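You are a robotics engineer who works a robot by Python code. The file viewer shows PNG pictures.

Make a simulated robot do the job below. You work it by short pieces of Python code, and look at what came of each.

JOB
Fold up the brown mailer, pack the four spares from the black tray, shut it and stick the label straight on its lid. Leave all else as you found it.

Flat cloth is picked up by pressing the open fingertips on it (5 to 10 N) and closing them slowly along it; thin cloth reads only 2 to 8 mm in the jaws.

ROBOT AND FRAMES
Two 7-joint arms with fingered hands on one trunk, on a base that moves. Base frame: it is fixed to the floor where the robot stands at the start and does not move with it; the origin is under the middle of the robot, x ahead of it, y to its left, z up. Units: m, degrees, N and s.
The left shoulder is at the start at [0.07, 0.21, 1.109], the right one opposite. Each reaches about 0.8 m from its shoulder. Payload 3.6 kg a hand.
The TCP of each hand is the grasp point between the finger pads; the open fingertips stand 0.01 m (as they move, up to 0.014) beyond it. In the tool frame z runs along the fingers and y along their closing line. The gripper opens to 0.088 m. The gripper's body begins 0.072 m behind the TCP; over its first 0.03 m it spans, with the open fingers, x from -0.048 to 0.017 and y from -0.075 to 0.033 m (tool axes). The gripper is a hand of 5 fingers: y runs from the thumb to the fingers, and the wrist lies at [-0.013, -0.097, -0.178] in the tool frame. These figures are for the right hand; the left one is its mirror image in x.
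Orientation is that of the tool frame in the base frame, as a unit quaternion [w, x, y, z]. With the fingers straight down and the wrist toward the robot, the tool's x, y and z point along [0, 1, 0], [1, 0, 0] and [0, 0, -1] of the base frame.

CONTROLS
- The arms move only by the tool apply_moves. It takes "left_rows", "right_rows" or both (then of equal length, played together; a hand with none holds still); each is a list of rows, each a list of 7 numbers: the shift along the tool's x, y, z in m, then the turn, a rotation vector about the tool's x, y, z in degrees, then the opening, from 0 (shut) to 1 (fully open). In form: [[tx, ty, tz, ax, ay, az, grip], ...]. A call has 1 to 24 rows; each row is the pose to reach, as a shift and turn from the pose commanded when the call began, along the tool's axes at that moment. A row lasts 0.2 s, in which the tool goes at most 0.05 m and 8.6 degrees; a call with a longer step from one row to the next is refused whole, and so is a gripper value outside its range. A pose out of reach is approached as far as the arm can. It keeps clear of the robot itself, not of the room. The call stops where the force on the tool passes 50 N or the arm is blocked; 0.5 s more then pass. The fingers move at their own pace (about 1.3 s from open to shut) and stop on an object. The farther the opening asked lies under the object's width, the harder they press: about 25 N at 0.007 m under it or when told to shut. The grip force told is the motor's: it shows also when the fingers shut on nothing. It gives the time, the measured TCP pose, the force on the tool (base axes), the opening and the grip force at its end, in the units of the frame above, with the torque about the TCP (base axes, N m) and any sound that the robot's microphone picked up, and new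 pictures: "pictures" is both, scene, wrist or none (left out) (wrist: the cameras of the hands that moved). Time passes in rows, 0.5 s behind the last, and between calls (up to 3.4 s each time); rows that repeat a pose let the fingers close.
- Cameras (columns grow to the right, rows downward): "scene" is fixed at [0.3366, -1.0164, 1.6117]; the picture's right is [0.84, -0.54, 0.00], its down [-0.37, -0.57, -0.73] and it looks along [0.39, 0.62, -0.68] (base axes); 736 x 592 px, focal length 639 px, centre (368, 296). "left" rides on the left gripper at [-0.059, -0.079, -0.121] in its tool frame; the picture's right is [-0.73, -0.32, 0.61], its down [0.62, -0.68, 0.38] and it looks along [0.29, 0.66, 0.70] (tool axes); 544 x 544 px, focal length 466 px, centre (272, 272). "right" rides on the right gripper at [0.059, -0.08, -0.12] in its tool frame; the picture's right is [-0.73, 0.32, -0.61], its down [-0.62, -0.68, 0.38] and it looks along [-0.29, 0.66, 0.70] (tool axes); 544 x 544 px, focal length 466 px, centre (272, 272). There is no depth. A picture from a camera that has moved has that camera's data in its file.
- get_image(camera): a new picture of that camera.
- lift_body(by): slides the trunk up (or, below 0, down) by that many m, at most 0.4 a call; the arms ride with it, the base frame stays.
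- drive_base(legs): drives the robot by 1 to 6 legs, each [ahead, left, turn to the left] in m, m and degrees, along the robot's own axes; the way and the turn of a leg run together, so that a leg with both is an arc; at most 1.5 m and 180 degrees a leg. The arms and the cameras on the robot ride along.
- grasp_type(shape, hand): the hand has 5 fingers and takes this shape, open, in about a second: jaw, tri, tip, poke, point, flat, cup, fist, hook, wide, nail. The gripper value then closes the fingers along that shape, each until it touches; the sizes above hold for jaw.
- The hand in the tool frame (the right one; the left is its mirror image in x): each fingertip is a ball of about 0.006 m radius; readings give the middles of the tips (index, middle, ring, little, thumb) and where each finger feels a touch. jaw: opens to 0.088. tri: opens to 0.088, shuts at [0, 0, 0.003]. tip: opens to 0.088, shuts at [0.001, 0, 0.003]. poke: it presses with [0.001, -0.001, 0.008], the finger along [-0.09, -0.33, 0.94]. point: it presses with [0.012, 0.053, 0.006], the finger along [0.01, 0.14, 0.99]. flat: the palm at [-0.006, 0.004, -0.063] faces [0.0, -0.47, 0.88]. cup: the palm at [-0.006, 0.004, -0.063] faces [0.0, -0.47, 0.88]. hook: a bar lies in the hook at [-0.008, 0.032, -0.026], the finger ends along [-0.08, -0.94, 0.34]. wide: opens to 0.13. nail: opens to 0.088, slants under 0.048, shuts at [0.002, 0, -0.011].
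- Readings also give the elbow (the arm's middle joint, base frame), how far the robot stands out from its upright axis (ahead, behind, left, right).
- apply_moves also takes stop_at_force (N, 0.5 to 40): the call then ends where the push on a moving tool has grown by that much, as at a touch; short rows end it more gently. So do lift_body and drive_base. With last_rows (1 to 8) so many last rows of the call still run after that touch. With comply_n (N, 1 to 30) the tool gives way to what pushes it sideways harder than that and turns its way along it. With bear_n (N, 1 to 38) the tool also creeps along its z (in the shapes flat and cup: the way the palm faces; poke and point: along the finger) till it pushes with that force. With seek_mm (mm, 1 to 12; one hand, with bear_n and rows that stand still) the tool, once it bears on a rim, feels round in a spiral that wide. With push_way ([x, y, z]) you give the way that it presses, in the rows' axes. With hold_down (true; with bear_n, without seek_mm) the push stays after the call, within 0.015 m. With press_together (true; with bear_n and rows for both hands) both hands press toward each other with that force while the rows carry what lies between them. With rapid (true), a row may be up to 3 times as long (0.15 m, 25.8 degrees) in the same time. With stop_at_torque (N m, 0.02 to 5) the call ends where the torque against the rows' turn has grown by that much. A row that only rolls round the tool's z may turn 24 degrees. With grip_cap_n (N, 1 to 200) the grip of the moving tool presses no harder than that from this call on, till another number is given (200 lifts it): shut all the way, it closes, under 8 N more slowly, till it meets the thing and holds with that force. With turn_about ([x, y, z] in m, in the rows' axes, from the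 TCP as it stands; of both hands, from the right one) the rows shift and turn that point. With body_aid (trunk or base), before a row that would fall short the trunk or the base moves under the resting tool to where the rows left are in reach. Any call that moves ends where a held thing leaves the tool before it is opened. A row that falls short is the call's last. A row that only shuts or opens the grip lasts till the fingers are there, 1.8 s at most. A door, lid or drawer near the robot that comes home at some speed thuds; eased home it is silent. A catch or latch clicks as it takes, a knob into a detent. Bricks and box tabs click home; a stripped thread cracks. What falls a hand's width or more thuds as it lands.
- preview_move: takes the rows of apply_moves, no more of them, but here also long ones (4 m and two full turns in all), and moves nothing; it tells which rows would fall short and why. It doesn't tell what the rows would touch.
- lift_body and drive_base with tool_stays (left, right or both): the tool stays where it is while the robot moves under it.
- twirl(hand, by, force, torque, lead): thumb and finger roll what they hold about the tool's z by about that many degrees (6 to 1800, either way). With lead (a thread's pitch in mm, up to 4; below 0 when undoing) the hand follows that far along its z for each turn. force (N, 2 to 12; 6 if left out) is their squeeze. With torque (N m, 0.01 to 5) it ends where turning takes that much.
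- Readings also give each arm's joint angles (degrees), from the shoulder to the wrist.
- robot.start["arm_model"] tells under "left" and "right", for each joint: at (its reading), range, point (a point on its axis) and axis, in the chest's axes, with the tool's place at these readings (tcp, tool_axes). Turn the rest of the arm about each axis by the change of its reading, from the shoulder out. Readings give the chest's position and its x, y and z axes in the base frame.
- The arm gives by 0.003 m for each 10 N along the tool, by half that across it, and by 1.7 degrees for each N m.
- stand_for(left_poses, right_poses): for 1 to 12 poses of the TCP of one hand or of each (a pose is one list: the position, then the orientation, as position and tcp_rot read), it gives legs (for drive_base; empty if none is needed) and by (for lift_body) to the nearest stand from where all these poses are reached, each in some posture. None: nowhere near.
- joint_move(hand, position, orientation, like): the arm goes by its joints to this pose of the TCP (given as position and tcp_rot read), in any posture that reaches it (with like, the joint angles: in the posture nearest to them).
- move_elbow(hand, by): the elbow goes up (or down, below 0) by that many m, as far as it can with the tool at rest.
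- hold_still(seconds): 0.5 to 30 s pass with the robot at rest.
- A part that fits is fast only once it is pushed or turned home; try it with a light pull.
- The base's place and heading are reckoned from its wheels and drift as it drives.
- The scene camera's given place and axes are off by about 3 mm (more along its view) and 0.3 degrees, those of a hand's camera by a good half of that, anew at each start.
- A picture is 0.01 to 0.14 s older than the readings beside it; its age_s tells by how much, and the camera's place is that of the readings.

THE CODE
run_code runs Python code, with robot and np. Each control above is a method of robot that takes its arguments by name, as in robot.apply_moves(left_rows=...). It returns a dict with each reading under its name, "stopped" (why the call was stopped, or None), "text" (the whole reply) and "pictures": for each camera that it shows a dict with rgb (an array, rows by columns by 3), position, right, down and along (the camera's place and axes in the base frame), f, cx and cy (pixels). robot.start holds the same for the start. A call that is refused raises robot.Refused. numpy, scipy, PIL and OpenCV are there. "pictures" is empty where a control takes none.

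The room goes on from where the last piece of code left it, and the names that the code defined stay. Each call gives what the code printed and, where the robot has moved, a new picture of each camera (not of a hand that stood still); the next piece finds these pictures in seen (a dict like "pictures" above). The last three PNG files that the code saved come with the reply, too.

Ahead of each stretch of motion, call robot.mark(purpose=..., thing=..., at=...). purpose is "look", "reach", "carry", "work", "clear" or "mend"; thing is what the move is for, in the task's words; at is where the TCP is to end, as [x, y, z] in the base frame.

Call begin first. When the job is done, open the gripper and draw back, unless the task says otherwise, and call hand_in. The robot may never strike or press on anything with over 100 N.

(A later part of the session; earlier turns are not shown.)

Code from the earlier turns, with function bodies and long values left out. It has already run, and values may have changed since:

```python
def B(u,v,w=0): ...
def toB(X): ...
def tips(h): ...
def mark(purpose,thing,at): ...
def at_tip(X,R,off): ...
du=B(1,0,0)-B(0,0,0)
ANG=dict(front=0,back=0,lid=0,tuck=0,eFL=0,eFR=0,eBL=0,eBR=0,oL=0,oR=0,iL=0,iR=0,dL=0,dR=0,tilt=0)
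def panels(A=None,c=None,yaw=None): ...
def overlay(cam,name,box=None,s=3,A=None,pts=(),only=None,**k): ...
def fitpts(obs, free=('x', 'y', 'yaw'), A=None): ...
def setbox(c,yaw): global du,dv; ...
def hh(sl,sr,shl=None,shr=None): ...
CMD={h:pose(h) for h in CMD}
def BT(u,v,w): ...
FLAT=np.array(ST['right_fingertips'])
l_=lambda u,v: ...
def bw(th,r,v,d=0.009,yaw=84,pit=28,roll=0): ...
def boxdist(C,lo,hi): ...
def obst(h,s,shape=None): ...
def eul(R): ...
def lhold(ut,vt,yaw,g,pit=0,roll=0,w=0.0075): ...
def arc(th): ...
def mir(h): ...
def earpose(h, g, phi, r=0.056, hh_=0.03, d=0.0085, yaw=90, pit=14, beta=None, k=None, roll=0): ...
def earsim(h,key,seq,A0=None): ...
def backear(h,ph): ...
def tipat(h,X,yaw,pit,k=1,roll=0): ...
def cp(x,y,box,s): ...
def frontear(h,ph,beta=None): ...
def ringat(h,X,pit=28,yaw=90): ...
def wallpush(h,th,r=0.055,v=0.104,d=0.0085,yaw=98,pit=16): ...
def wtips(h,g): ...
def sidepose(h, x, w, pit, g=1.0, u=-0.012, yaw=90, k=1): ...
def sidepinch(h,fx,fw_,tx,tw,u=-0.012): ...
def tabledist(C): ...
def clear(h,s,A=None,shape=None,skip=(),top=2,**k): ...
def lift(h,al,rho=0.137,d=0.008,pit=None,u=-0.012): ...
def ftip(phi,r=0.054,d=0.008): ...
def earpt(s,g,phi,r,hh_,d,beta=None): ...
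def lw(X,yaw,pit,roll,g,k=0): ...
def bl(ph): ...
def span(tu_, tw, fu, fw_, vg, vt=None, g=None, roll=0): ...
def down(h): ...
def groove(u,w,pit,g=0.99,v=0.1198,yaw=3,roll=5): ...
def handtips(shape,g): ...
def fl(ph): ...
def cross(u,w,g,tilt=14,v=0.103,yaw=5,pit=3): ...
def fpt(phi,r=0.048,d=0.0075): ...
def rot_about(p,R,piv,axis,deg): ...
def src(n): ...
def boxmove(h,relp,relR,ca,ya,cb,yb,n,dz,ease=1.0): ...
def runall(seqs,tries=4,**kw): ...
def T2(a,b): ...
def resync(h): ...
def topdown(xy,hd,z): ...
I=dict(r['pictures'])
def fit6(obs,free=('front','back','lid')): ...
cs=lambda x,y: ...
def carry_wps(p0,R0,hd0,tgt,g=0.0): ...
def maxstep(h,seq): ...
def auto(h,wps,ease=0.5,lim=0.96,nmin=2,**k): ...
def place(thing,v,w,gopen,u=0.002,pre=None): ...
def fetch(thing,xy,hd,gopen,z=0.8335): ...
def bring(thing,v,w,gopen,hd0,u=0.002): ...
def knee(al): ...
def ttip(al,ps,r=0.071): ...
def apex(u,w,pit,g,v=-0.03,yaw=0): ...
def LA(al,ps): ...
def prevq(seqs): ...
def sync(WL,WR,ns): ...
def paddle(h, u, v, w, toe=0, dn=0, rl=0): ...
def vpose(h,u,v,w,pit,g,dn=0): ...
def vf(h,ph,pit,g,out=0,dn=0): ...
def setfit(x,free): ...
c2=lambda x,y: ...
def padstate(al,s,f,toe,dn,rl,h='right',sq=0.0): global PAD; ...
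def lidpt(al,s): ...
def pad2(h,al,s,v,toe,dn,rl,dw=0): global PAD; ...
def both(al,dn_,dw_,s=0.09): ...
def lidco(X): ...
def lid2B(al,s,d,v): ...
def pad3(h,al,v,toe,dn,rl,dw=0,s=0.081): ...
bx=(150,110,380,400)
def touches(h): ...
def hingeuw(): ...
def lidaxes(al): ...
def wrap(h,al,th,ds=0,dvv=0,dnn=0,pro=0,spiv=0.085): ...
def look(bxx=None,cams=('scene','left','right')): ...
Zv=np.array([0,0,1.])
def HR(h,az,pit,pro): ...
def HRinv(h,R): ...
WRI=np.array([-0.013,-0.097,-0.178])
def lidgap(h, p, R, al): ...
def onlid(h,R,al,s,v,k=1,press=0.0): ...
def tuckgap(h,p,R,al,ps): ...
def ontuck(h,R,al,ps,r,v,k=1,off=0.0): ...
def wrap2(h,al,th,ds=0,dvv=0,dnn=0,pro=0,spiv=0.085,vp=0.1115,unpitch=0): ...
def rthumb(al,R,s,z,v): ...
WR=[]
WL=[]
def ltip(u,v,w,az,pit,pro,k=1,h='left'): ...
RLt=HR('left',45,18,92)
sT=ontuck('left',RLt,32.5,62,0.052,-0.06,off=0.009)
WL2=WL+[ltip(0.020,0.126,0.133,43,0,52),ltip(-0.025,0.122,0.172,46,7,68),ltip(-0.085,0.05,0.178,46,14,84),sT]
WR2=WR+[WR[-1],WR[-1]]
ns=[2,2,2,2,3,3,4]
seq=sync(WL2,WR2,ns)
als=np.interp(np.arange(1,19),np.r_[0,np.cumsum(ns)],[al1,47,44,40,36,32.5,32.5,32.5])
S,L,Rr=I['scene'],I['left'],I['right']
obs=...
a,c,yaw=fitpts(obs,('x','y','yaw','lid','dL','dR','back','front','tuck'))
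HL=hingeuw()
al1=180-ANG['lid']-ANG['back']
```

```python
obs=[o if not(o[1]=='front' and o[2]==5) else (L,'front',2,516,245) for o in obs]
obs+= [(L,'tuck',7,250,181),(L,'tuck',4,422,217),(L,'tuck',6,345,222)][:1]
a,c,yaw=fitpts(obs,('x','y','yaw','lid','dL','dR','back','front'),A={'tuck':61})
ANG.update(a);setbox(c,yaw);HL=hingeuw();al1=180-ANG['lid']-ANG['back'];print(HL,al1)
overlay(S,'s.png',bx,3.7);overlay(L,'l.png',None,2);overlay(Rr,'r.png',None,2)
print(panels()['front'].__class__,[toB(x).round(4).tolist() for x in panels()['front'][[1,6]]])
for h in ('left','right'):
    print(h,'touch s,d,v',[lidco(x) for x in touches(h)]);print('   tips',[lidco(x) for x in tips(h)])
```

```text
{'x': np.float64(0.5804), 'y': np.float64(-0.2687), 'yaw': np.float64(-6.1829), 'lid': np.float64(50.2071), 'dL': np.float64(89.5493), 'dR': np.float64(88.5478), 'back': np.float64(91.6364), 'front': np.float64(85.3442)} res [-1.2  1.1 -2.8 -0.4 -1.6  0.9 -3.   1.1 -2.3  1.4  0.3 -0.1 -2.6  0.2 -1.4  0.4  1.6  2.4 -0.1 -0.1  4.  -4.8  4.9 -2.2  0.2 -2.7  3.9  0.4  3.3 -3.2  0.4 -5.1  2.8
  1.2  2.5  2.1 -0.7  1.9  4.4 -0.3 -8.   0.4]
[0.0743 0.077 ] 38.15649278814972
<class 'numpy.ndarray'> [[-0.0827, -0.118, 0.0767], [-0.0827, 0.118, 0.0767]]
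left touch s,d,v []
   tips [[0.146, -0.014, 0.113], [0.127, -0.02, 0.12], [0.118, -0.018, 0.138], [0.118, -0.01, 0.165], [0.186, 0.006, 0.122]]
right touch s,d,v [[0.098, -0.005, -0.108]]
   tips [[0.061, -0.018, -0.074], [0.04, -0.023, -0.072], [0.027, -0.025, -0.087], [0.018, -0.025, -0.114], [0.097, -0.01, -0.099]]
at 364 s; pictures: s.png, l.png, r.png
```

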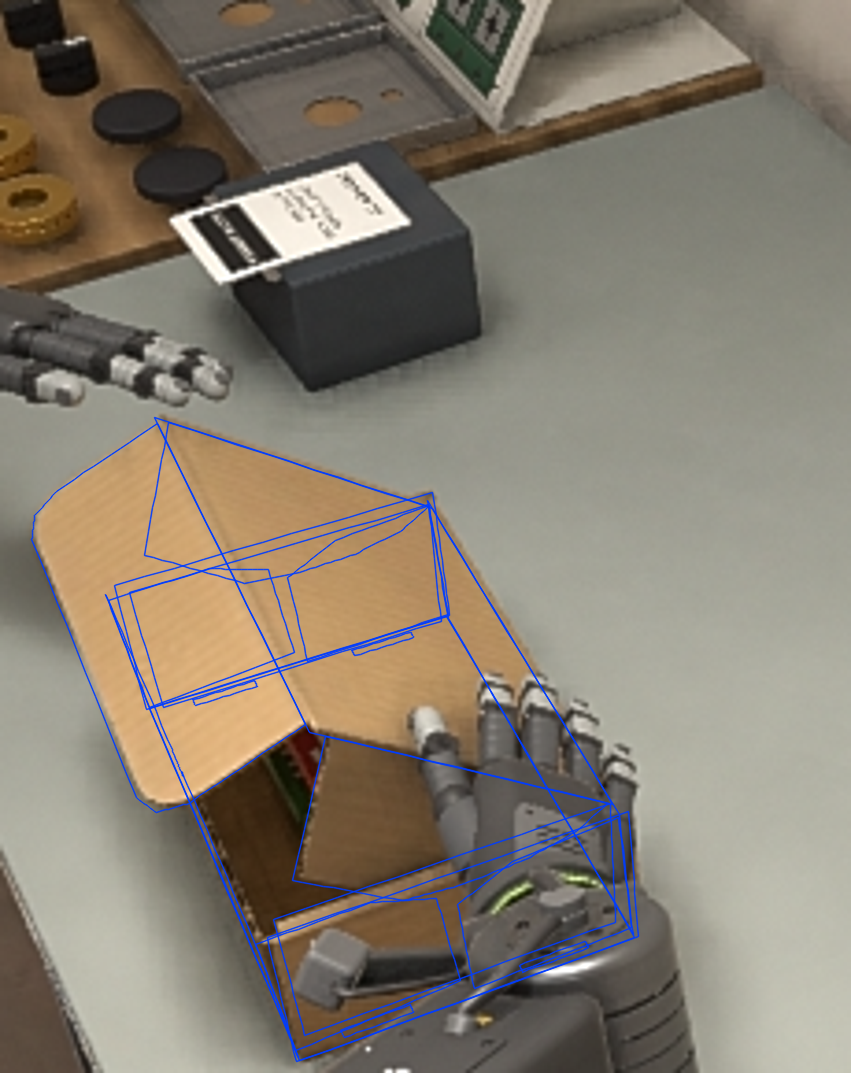

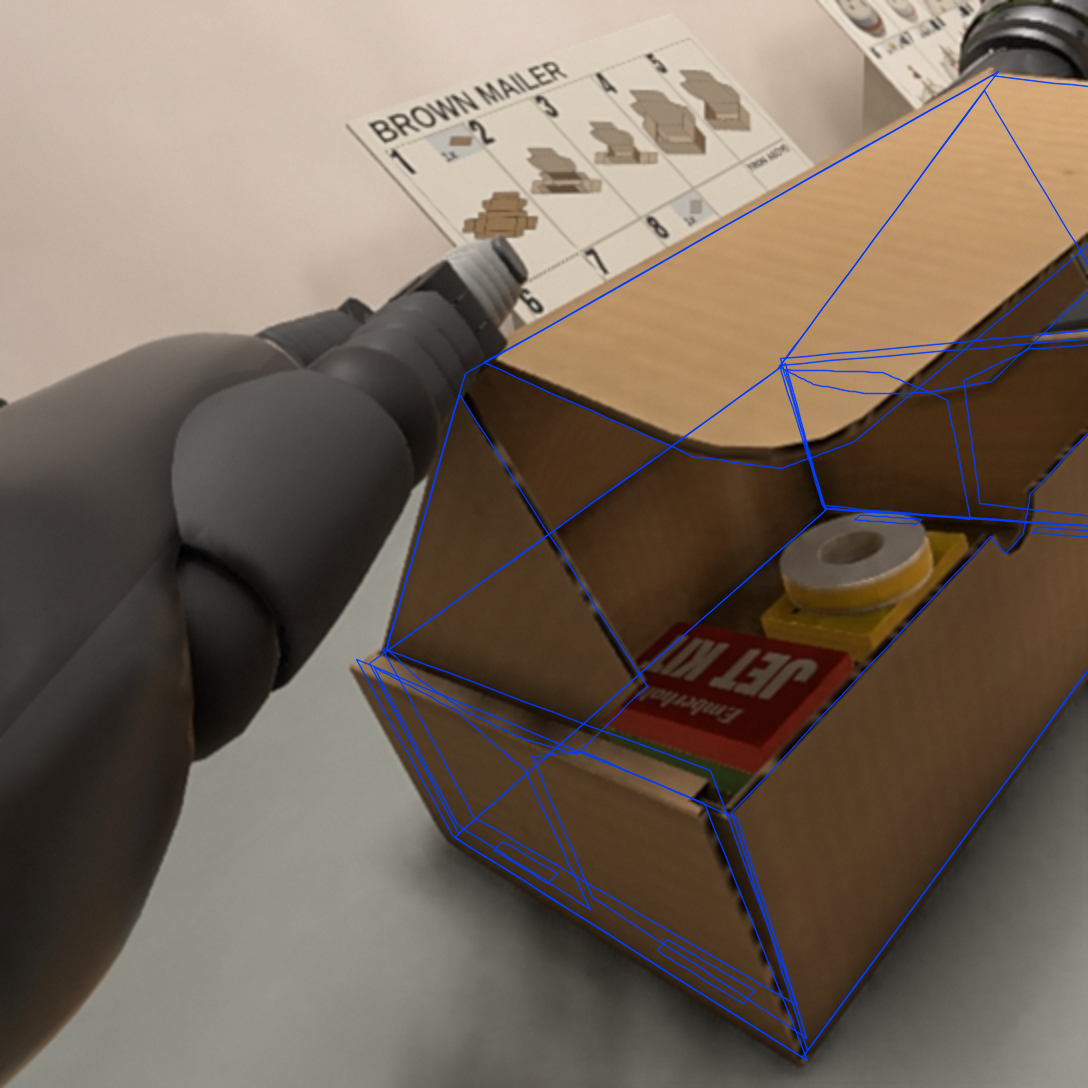

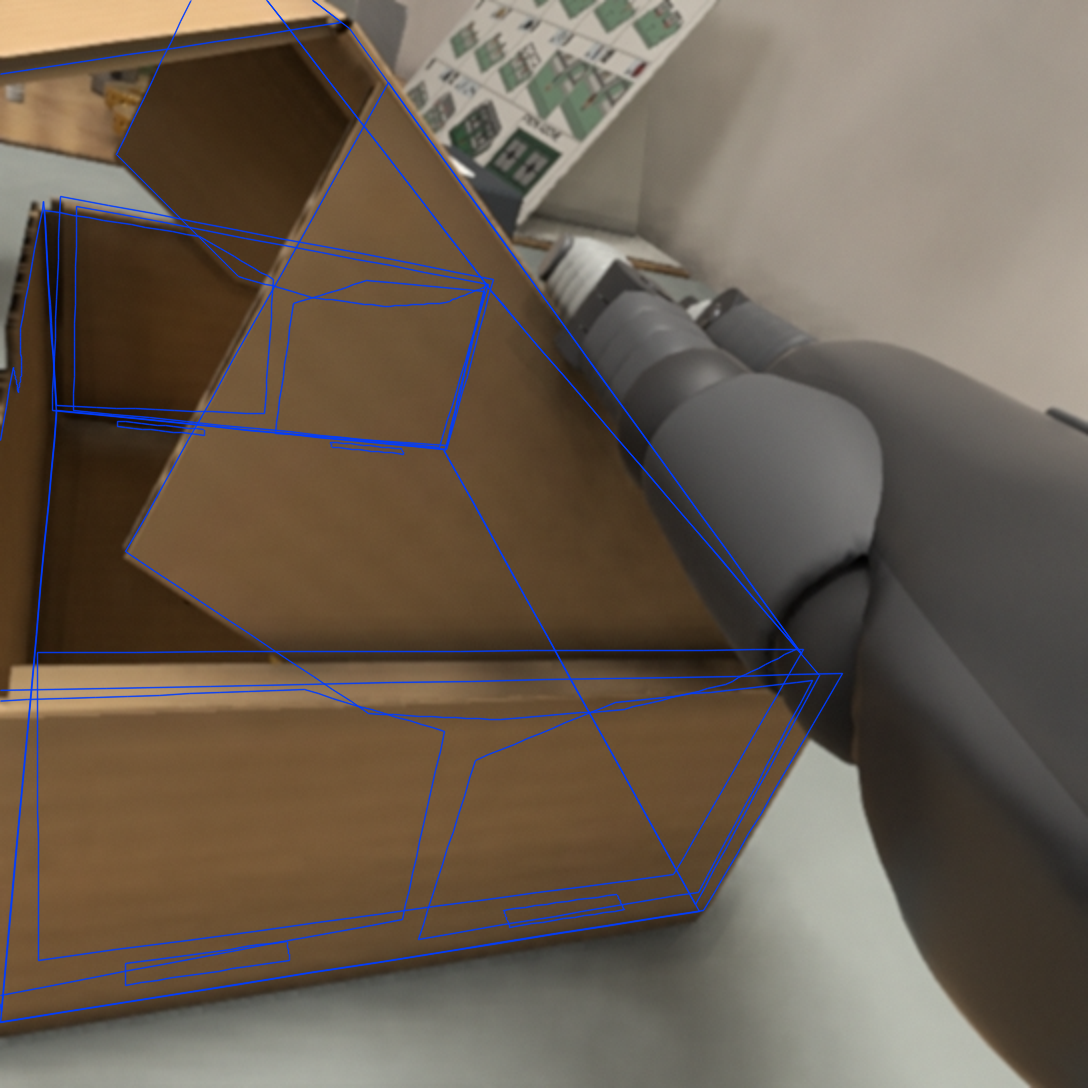

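```python
C0={h:(CMD[h][0].copy(),CMD[h][1].copy()) for h in ('left','right')}
RLt=HR('left',48,17,92)
KK=[(37.5,60,0.052,0.008),(36,75,0.054,0),(34.3,92,0.055,0),(32.5,108,0.055,-0.001)]
WL=[ltip(-0.075,0.05,0.194,48,12,84)]+[ontuck('left',RLt,al,ps,r_,-0.062,off=o) for al,ps,r_,o in KK]
WR=[wrap2('right',al1,1,spiv=0.098,vp=0.106)]+[wrap2('right',k[0],th,spiv=0.098,vp=0.106) for k,th in zip(KK,(3,5,7,9))]
ns=[3,4,2,2,3]
seq=sync(WL,WR,ns)
kk=np.r_[0,np.cumsum(ns)];n=kk[-1]
als=np.interp(np.arange(1,n+1),kk,[al1,al1]+[k[0] for k in KK]);pss=np.interp(np.arange(1,n+1),kk,[60,60]+[k[1] for k in KK])
for i in range(n):
    s=seq['left'][i]
    print(i,'%.0f %.0f'%(als[i],pss[i]),toB(s[0]+s[1]@(FLAT[2]*mir('left'))).round(3),clear('left',s,A={**LA(als[i],pss[i]),'dL':90},top=2),hh(s,seq['right'][i])[0],(s[0]+s[1]@(WRI*mir('left'))).round(2))
print(maxstep('left',seq['left']),maxstep('right',seq['right']))
print(prevq(seq))
```

```text
0 38 60 [-0.032  0.116  0.178] [(7, 'dL', 'f2'), (7, 'lid', 'f2')] 184 [0.41 0.03 1.06]
1 38 60 [-0.052  0.093  0.187] [(12, 'lid', 'f2'), (12, 'tuck', 'f2')] 176 [0.39 0.01 1.07]
2 38 60 [-0.067  0.068  0.192] [(20, 'tuck', 'f3'), (24, 'lid', 'f3')] 164 [ 0.38 -0.02  1.08]
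3 38 60 [-0.076  0.039  0.189] [(22, 'tuck', 'f3'), (30, 'lid', 'f2')] 145 [ 0.37 -0.04  1.08]
4 38 60 [-0.084  0.002  0.183] [(20, 'tuck', 'f2'), (34, 'lid', 'f2')] 122 [ 0.35 -0.08  1.08]
5 38 60 [-0.089 -0.029  0.175] [(15, 'tuck', 'f2'), (37, 'lid', 'f2')] 106 [ 0.35 -0.11  1.08]
6 38 60 [-0.091 -0.044  0.166] [(8, 'tuck', 'f2'), (39, 'lid', 'f2')] 100 [ 0.34 -0.13  1.07]
7 37 68 [-0.091 -0.044  0.154] [(4, 'tuck', 'f2'), (38, 'lid', 'f3')] 96 [ 0.34 -0.13  1.06]
8 36 75 [-0.089 -0.044  0.142] [(0, 'tuck', 'f2'), (39, 'lid', 'f3')] 93 [ 0.35 -0.13  1.05]
9 35 84 [-0.086 -0.044  0.132] [(-1, 'tuck', 'f2'), (40, 'lid', 'f3')] 90 [ 0.35 -0.13  1.04]
10 34 92 [-0.083 -0.044  0.124] [(0, 'tuck', 'f2'), (39, 'front', 'f2')] 87 [ 0.35 -0.13  1.03]
11 34 97 [-0.08  -0.044  0.117] [(-1, 'tuck', 'f2'), (33, 'front', 'f1')] 84 [ 0.35 -0.13  1.02]
12 33 103 [-0.076 -0.044  0.112] [(-1, 'tuck', 'f2'), (28, 'front', 'f1')] 81 [ 0.36 -0.13  1.02]
13 32 108 [-0.072 -0.044  0.109] [(-1, 'tuck', 'f2'), (24, 'front', 'f1')] 77 [ 0.36 -0.13  1.02]
(np.float64(0.699032147240006), np.float64(0.6909238043346129)) (np.float64(0.02345346563718368), np.float64(0.15260610754167372))
every row is in reach
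at 364 s; pictures: scene
```

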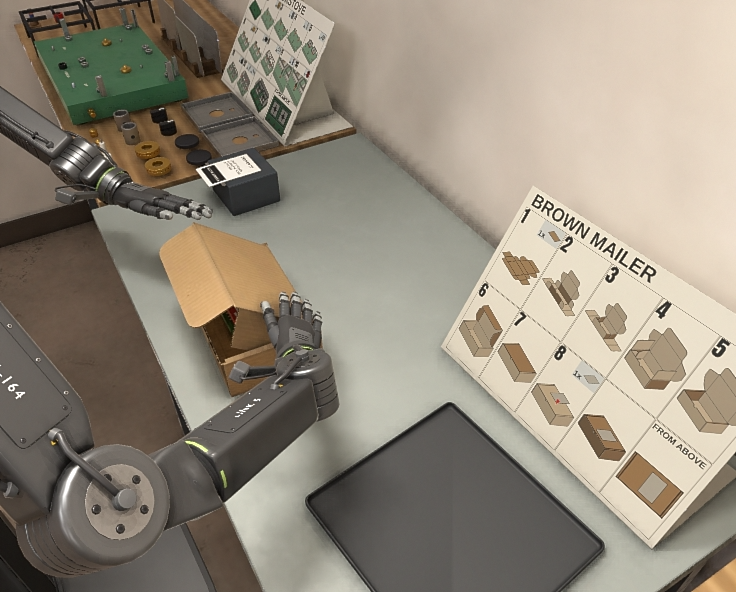

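```python
WL=[ltip(-0.075,0.045,0.196,48,12,84)]+[ontuck('left',RLt,al,ps,r_,-0.082,off=o) for al,ps,r_,o in KK]
seq=sync(WL,WR,ns)
print(maxstep('left',seq['left']),min(hh(a,b)[0] for a,b in zip(seq['left'],seq['right'])))
pv=prevq(seq);print(pv)
if 'every row' in pv:
    mark('work','tuck flap of the brown mailer',seq['left'][-1][0])
    r=runall(seq)
    look()
    for h in ('left','right'): print(h,[toB(x).round(3).tolist() for x in touches(h)])
```

```text
(np.float64(0.7980756245853754), np.float64(0.6909238043346129)) 69
every row is in reach
t 367.1 stopped: None
  left B [-0.1375 -0.0283  0.0638] cmd-meas [-0.0002  0.0002 -0.0027] ang 0.7 F [-2.1, -0.3, 2.1] T [-0.1, -0.23, -0.14] w 0.0001 gf 0.1 
    q [-1.0, 33.7, -61.6, 115.5, -4.5, -29.1, 20.2] elbow [0.2266, 0.1068, 1.0684]
  right B [-0.0003 -0.1377  0.0752] cmd-meas [ 0.001   0.0025 -0.0012] ang 0.5 F [-0.3, 0.6, -0.9] T [0.0, 0.05, -0.02] w 0.0807 gf 0.0 
    q [15.8, 48.1, -44.8, 91.0, -74.3, 41.8, 123.4] elbow [0.2984, -0.6762, 1.1338]
  | left_touch: [-, -, [0.0285, 0.0873, -0.0176], -, -]
  | right_touch: [-, -, -, -, [0.0345, 0.0441, -0.035]]
  | left joints allow a turn about the tool's z of: [80.0, -50.0]
  | right joints allow a turn about the tool's z of: [20.0, -280.0]
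left [[-0.068, -0.068, 0.112]]
right [[-0.005, -0.101, 0.13]]
at 367 s; pictures: scene, right, left, s.png, l.png, r.png
```

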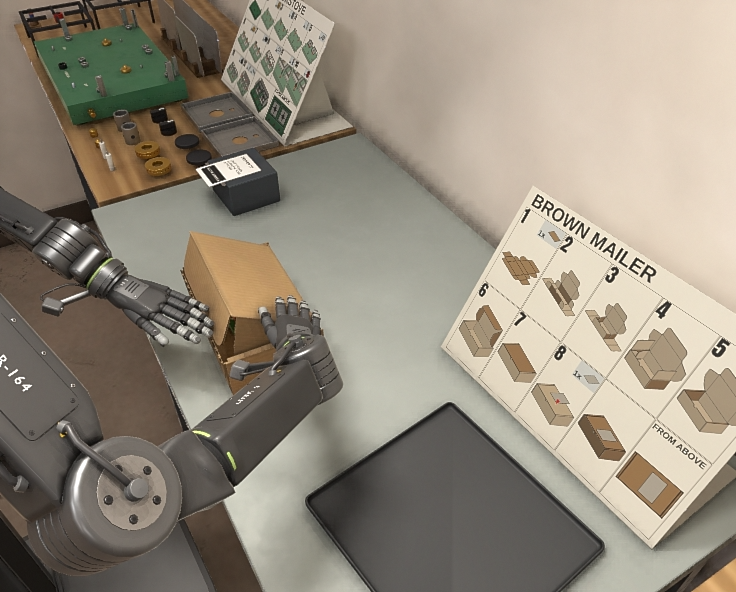

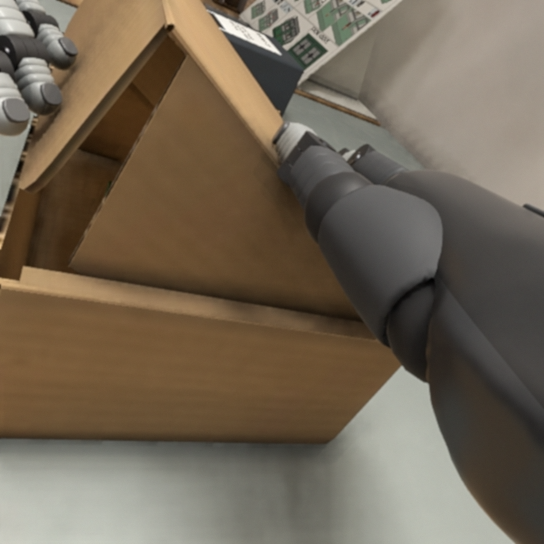

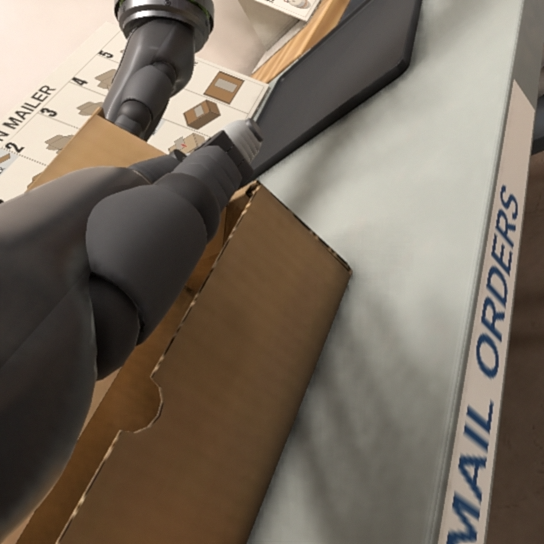

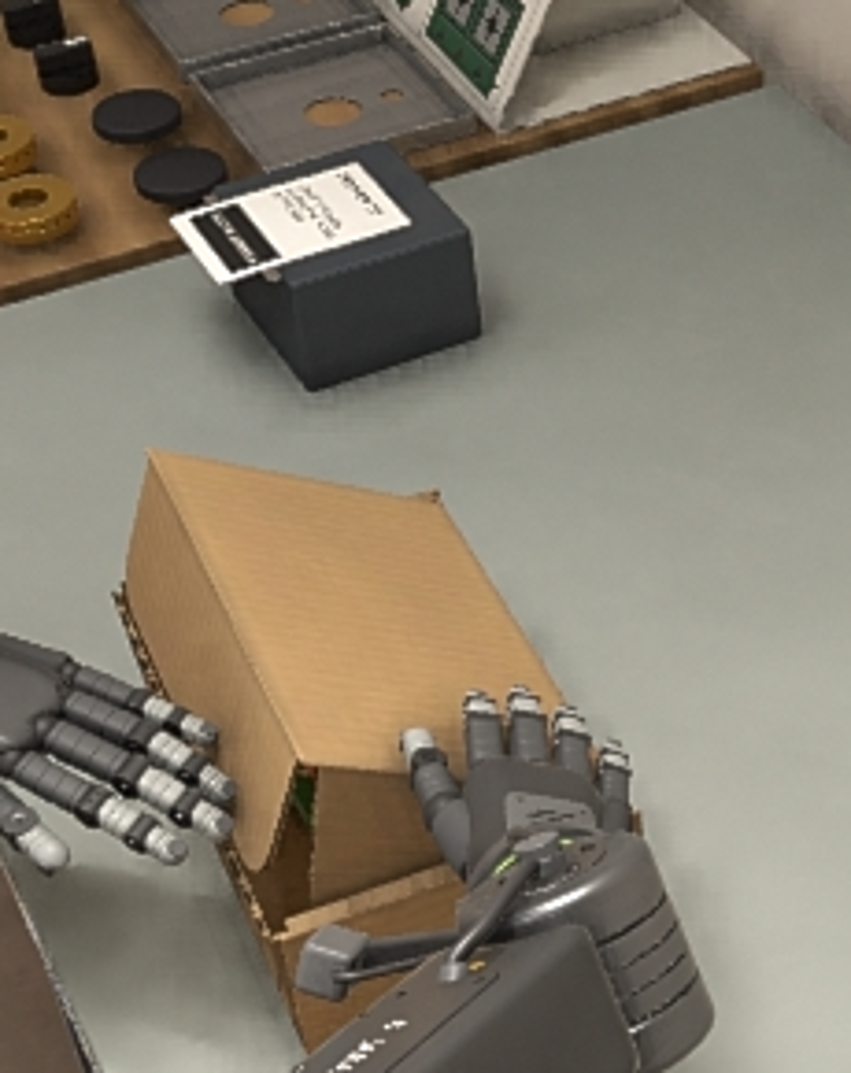

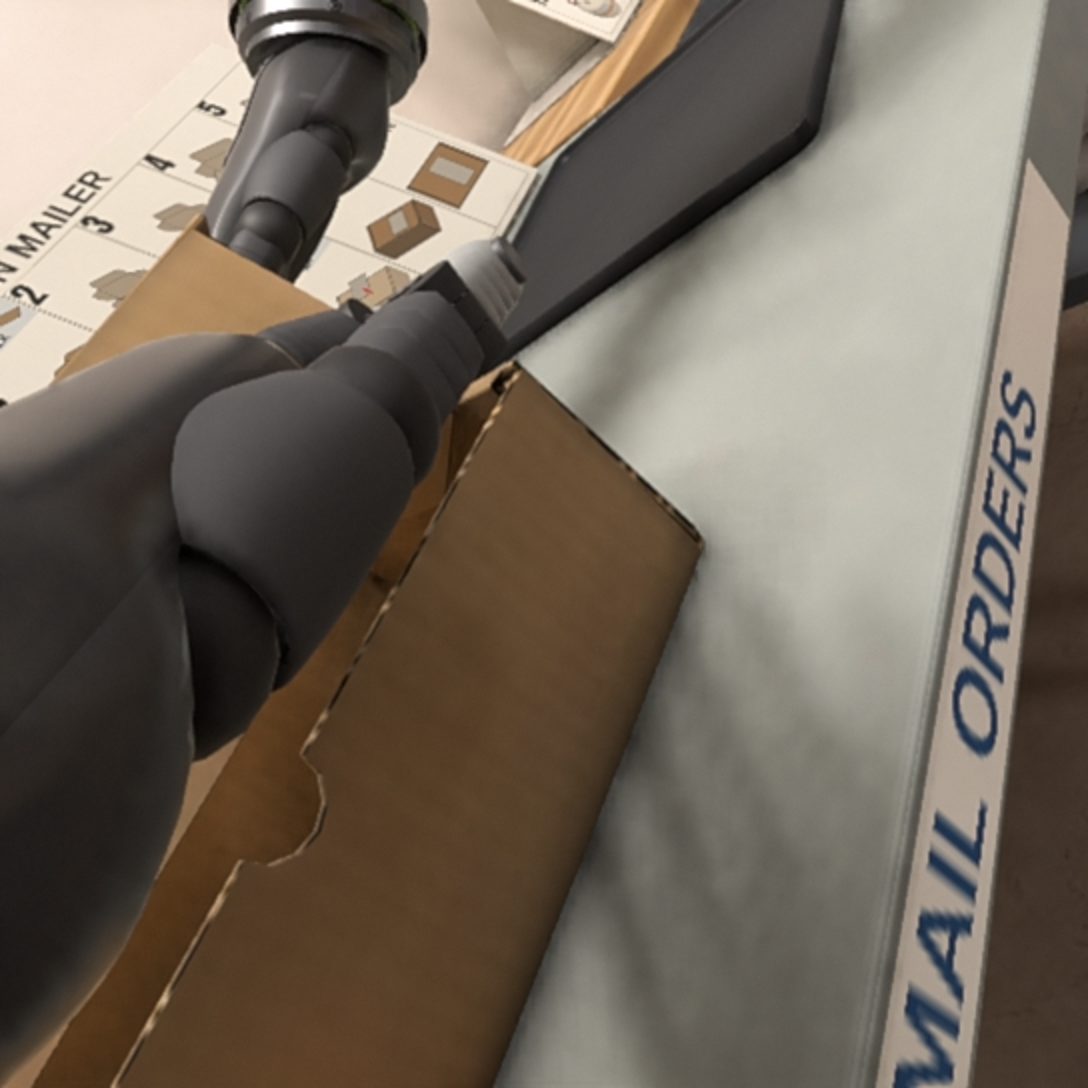

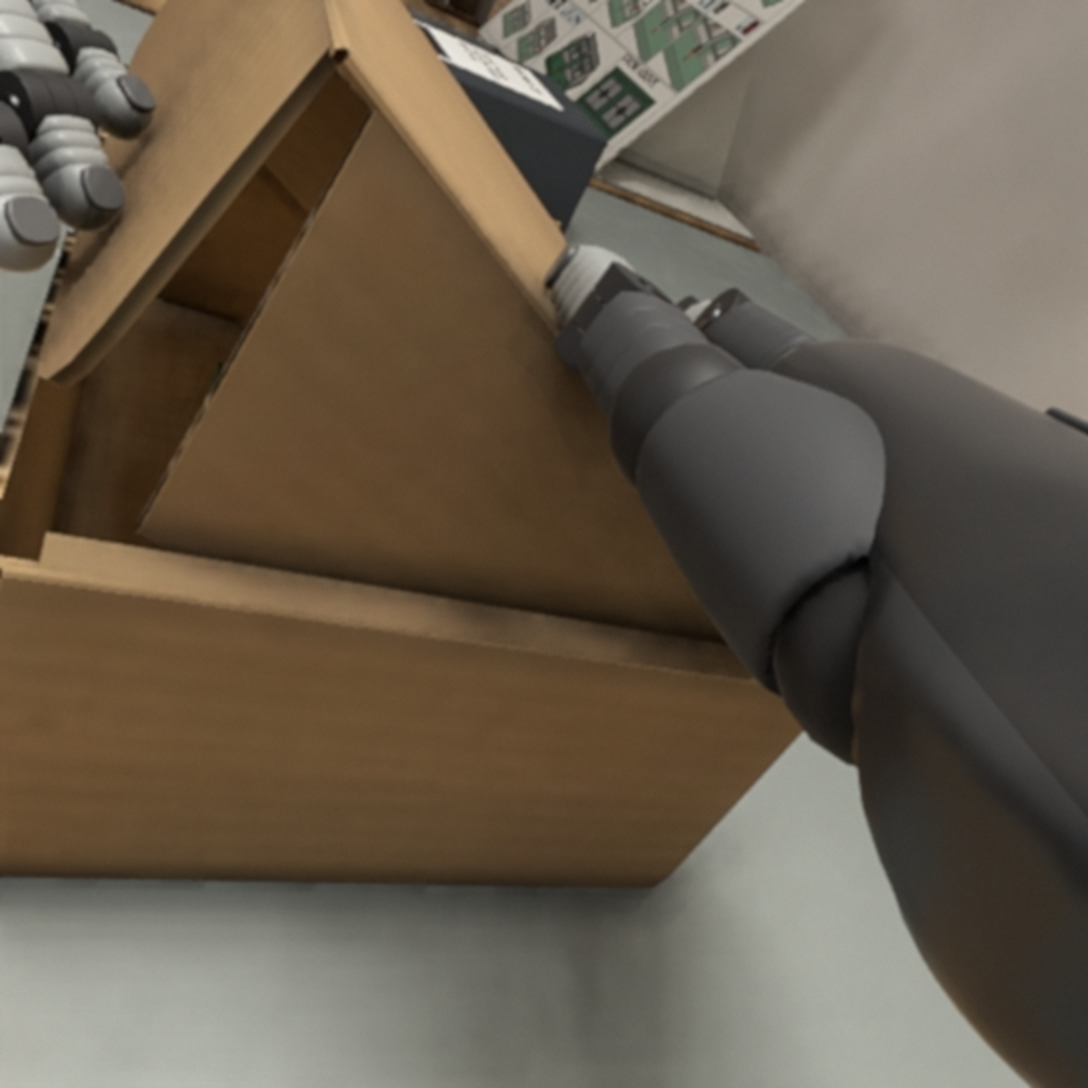

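```python
S,L,Rr=I['scene'],I['left'],I['right']
ANG.update(lid=58,tuck=103)
obs=[(S,'lid',2,*cs(149,450)),(S,'lid',1,*cs(308,765)),(S,'front',1,*cs(272,935)),(S,'front',6,*cs(114,597)),(S,'oL',2,*cs(437,493)),(S,'tuck',3,*cs(251,870)),
(Rr,'lid',1,171,33),(Rr,'dR',5,70,266),(Rr,'oR',3,327,442),(Rr,'tuck',3,22,188),(Rr,'tuck',0,168,26),(L,'front',1,257,184),(L,'front',0,349,272),(L,'front',2,152,376),(L,'front',5,120,431),(L,'tuck',0,101,110)]
a,c,yaw=fitpts(obs,('x','y','yaw','lid','dR','back','front','tuck'))
ANG.update(a);setbox(c,yaw);HL=hingeuw();al1=180-ANG['lid']-ANG['back'];print(HL,al1)
overlay(S,'s.png',bx,3.7);overlay(L,'l.png',None,2);overlay(Rr,'r.png',None,2)
P=panels();print('front top',toB(P['front'][1]),'tuck tip',toB(P['tuck'][3]),'rho',np.linalg.norm(toB(P['tuck'][3])[[0,2]]-HL),np.linalg.norm(toB(P['front'][1])[[0,2]]-HL))
for h in ('left','right'):
    print(h,'touch',[toB(x).round(4).tolist() for x in touches(h)],[lidco(x) for x in touches(h)]);print('   tips',[lidco(x) for x in tips(h)])
```

```text
{'x': np.float64(0.5819), 'y': np.float64(-0.27), 'yaw': np.float64(-6.0895), 'lid': np.float64(58.9076), 'dR': np.float64(89.5505), 'back': np.float64(90.3727), 'front': np.float64(89.3413), 'tuck': np.float64(99.5854)} res [-1.2  0.9 -2.7  1.6  0.4  0.8  1.9 -1.4 -0.1 -0.  -2.3 -0.1  0.4 -1.3 -2.2 -0.3  2.   0.5  0.5 -0.   1.8 -0.3  1.2  4.4  3.2  2.7  0.3  0.5  3.6 -3.5  2.1  6.4]
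[0.076 0.077] 30.719650721856894
front top [-0.0774 -0.118   0.077 ] tuck tip [-0.079  -0.087   0.0877] rho 0.15534676094974356 0.1533842962529662
left touch [[-0.0695, -0.0665, 0.1119]] [[0.143, 0.044, -0.066]]
   tips [[0.172, 0.063, -0.086], [0.154, 0.053, -0.08], [0.148, 0.049, -0.062], [0.149, 0.041, -0.036], [0.212, 0.08, -0.073]]
right touch [[-0.0072, -0.1001, 0.1301]] [[0.099, -0.003, -0.1]]
   tips [[0.062, -0.012, -0.073], [0.042, -0.016, -0.07], [0.028, -0.02, -0.085], [0.019, -0.024, -0.112], [0.099, -0.009, -0.099]]
at 367 s; pictures: s.png, l.png, r.png
```

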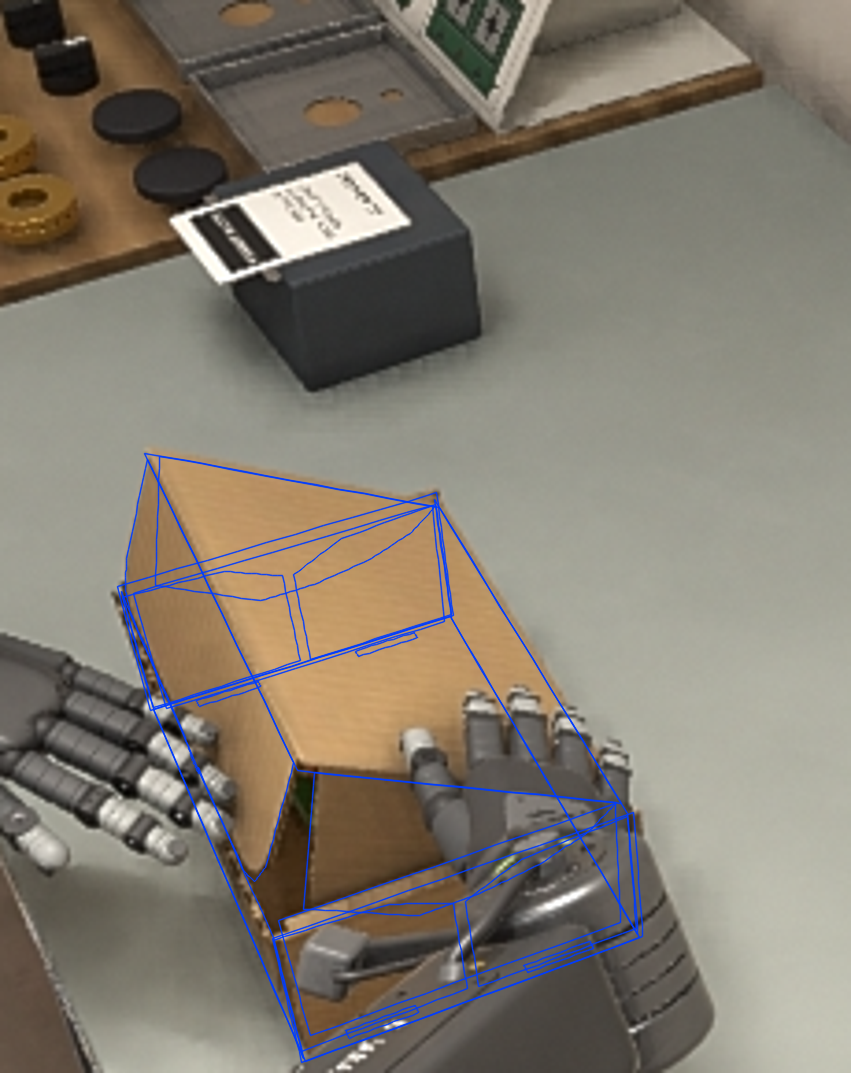

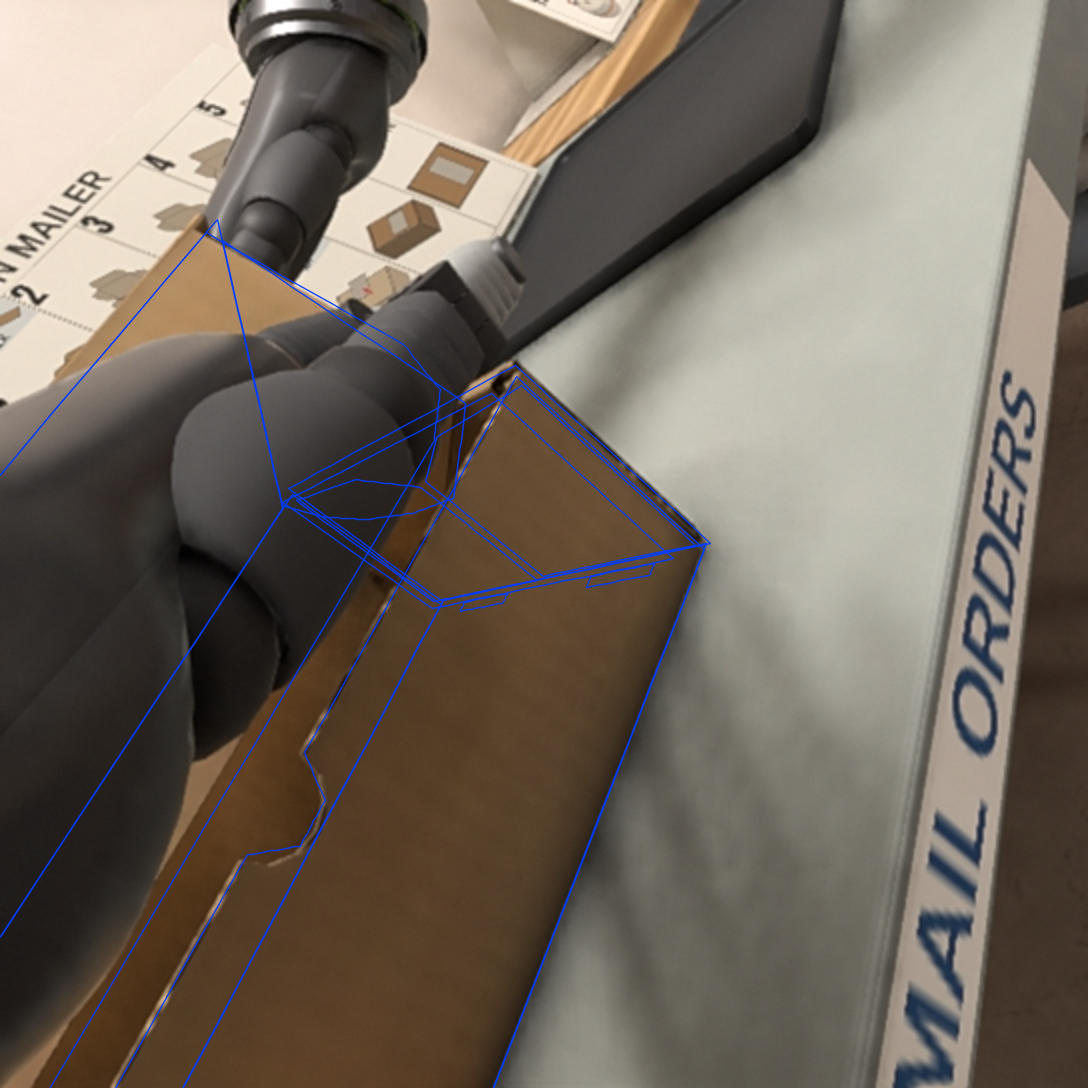

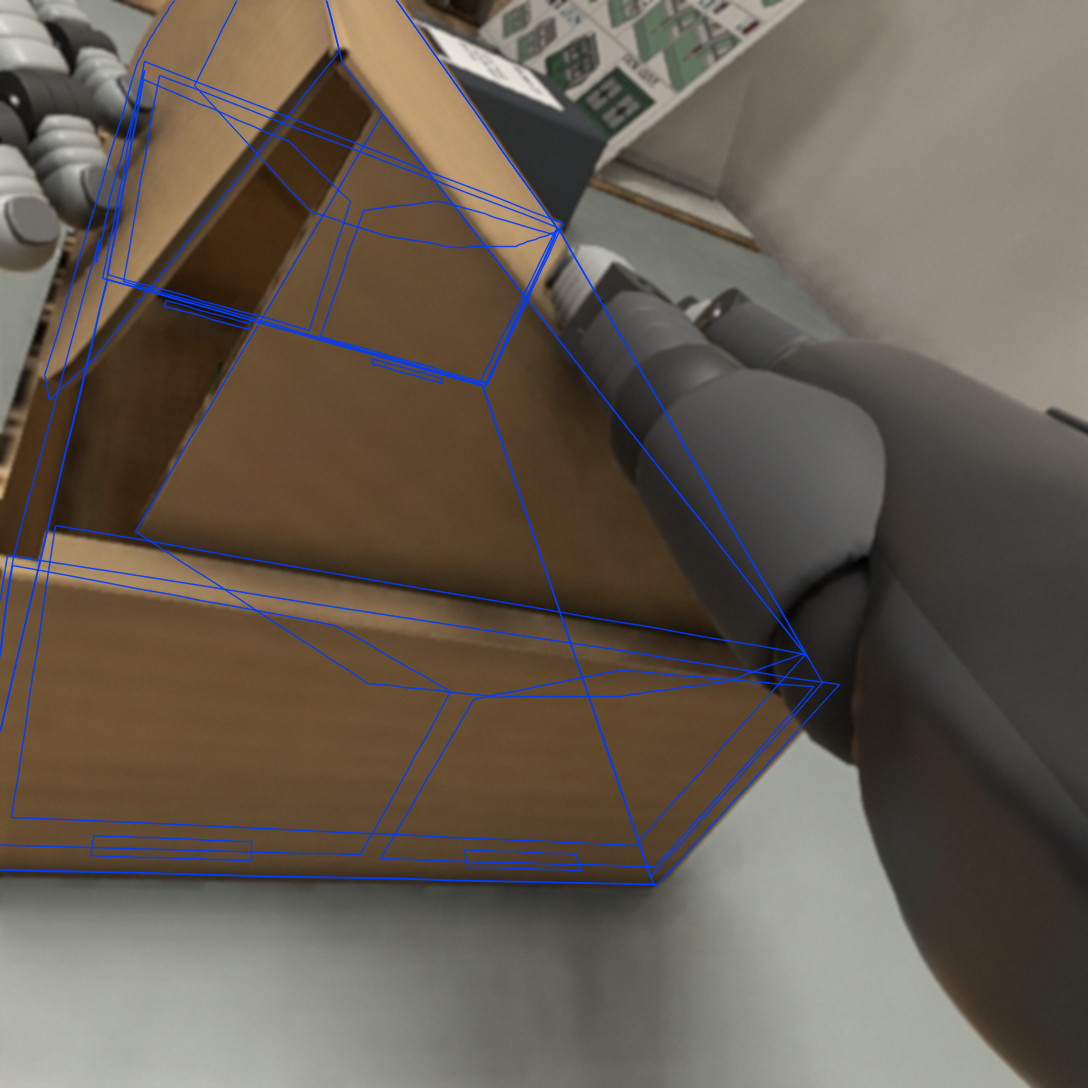

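```python
C0={h:(CMD[h][0].copy(),CMD[h][1].copy()) for h in ('left','right')}
pL,RL=C0['left']
WL=[(pL+a_*du+b_*Zv,RL,1.0) for a_,b_ in ((0.0045,-0.003),(0.004,-0.009),(0.0005,-0.014))]
WR=[wrap2('right',al,th,spiv=0.099,vp=0.100,dnn=-0.001) for al,th in ((30,1),(26,3),(21.5,5))]
seq=sync(WL,WR,[2,2,2])
print(clear('left',seq['left'][-1],A=LA(22,105),top=3),clear('right',seq['right'][-1],A=LA(21.5,105),top=4))
mark('work','tuck flap of the brown mailer',seq['left'][-1][0])
r=runall(seq)
look()
for h in ('left','right'): print(h,[toB(x).round(3).tolist() for x in touches(h)])
```

```text
[(-3, 'tuck', 'f2'), (10, 'front', 'f1'), (28, 'iR', 'f1')] [(-1, 'lid', 'th'), (0, 'dR', 'th'), (18, 'iR', 'f3'), (21, 'back', 'f3')]
t 368.9 stopped: None
  left B [-0.1387 -0.0257  0.0469] cmd-meas [-0.0003 -0.0009  0.0002] ang 0.3 F [-2.3, 1.6, -0.8] T [0.01, -0.05, -0.04] w 0.0001 gf 0.1 
    q [-1.2, 32.7, -61.6, 112.4, -5.0, -27.1, 20.1] elbow [0.2276, 0.1008, 1.0659]
  right B [ 0.0006 -0.1383  0.0658] cmd-meas [ 0.0003  0.0008 -0.0022] ang 0.8 F [1.3, 1.0, 2.5] T [0.09, 0.17, -0.1] w 0.0807 gf 0.1 
    q [13.8, 48.7, -44.7, 94.2, -81.9, 37.2, 120.5] elbow [0.2912, -0.6807, 1.1352]
  | left_touch: [-, -, [0.0317, 0.0857, -0.0179], -, -]
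  | right_touch: [-, -, -, -, [0.0381, 0.0476, -0.0327]]
  | left joints allow a turn about the tool's z of: [80.0, -50.0]
  | right joints allow a turn about the tool's z of: [10.0, -260.0]
left [[-0.067, -0.062, 0.094]]
right [[-0.016, -0.093, 0.115]]
at 369 s; pictures: scene, right, left, s.png, l.png, r.png
```

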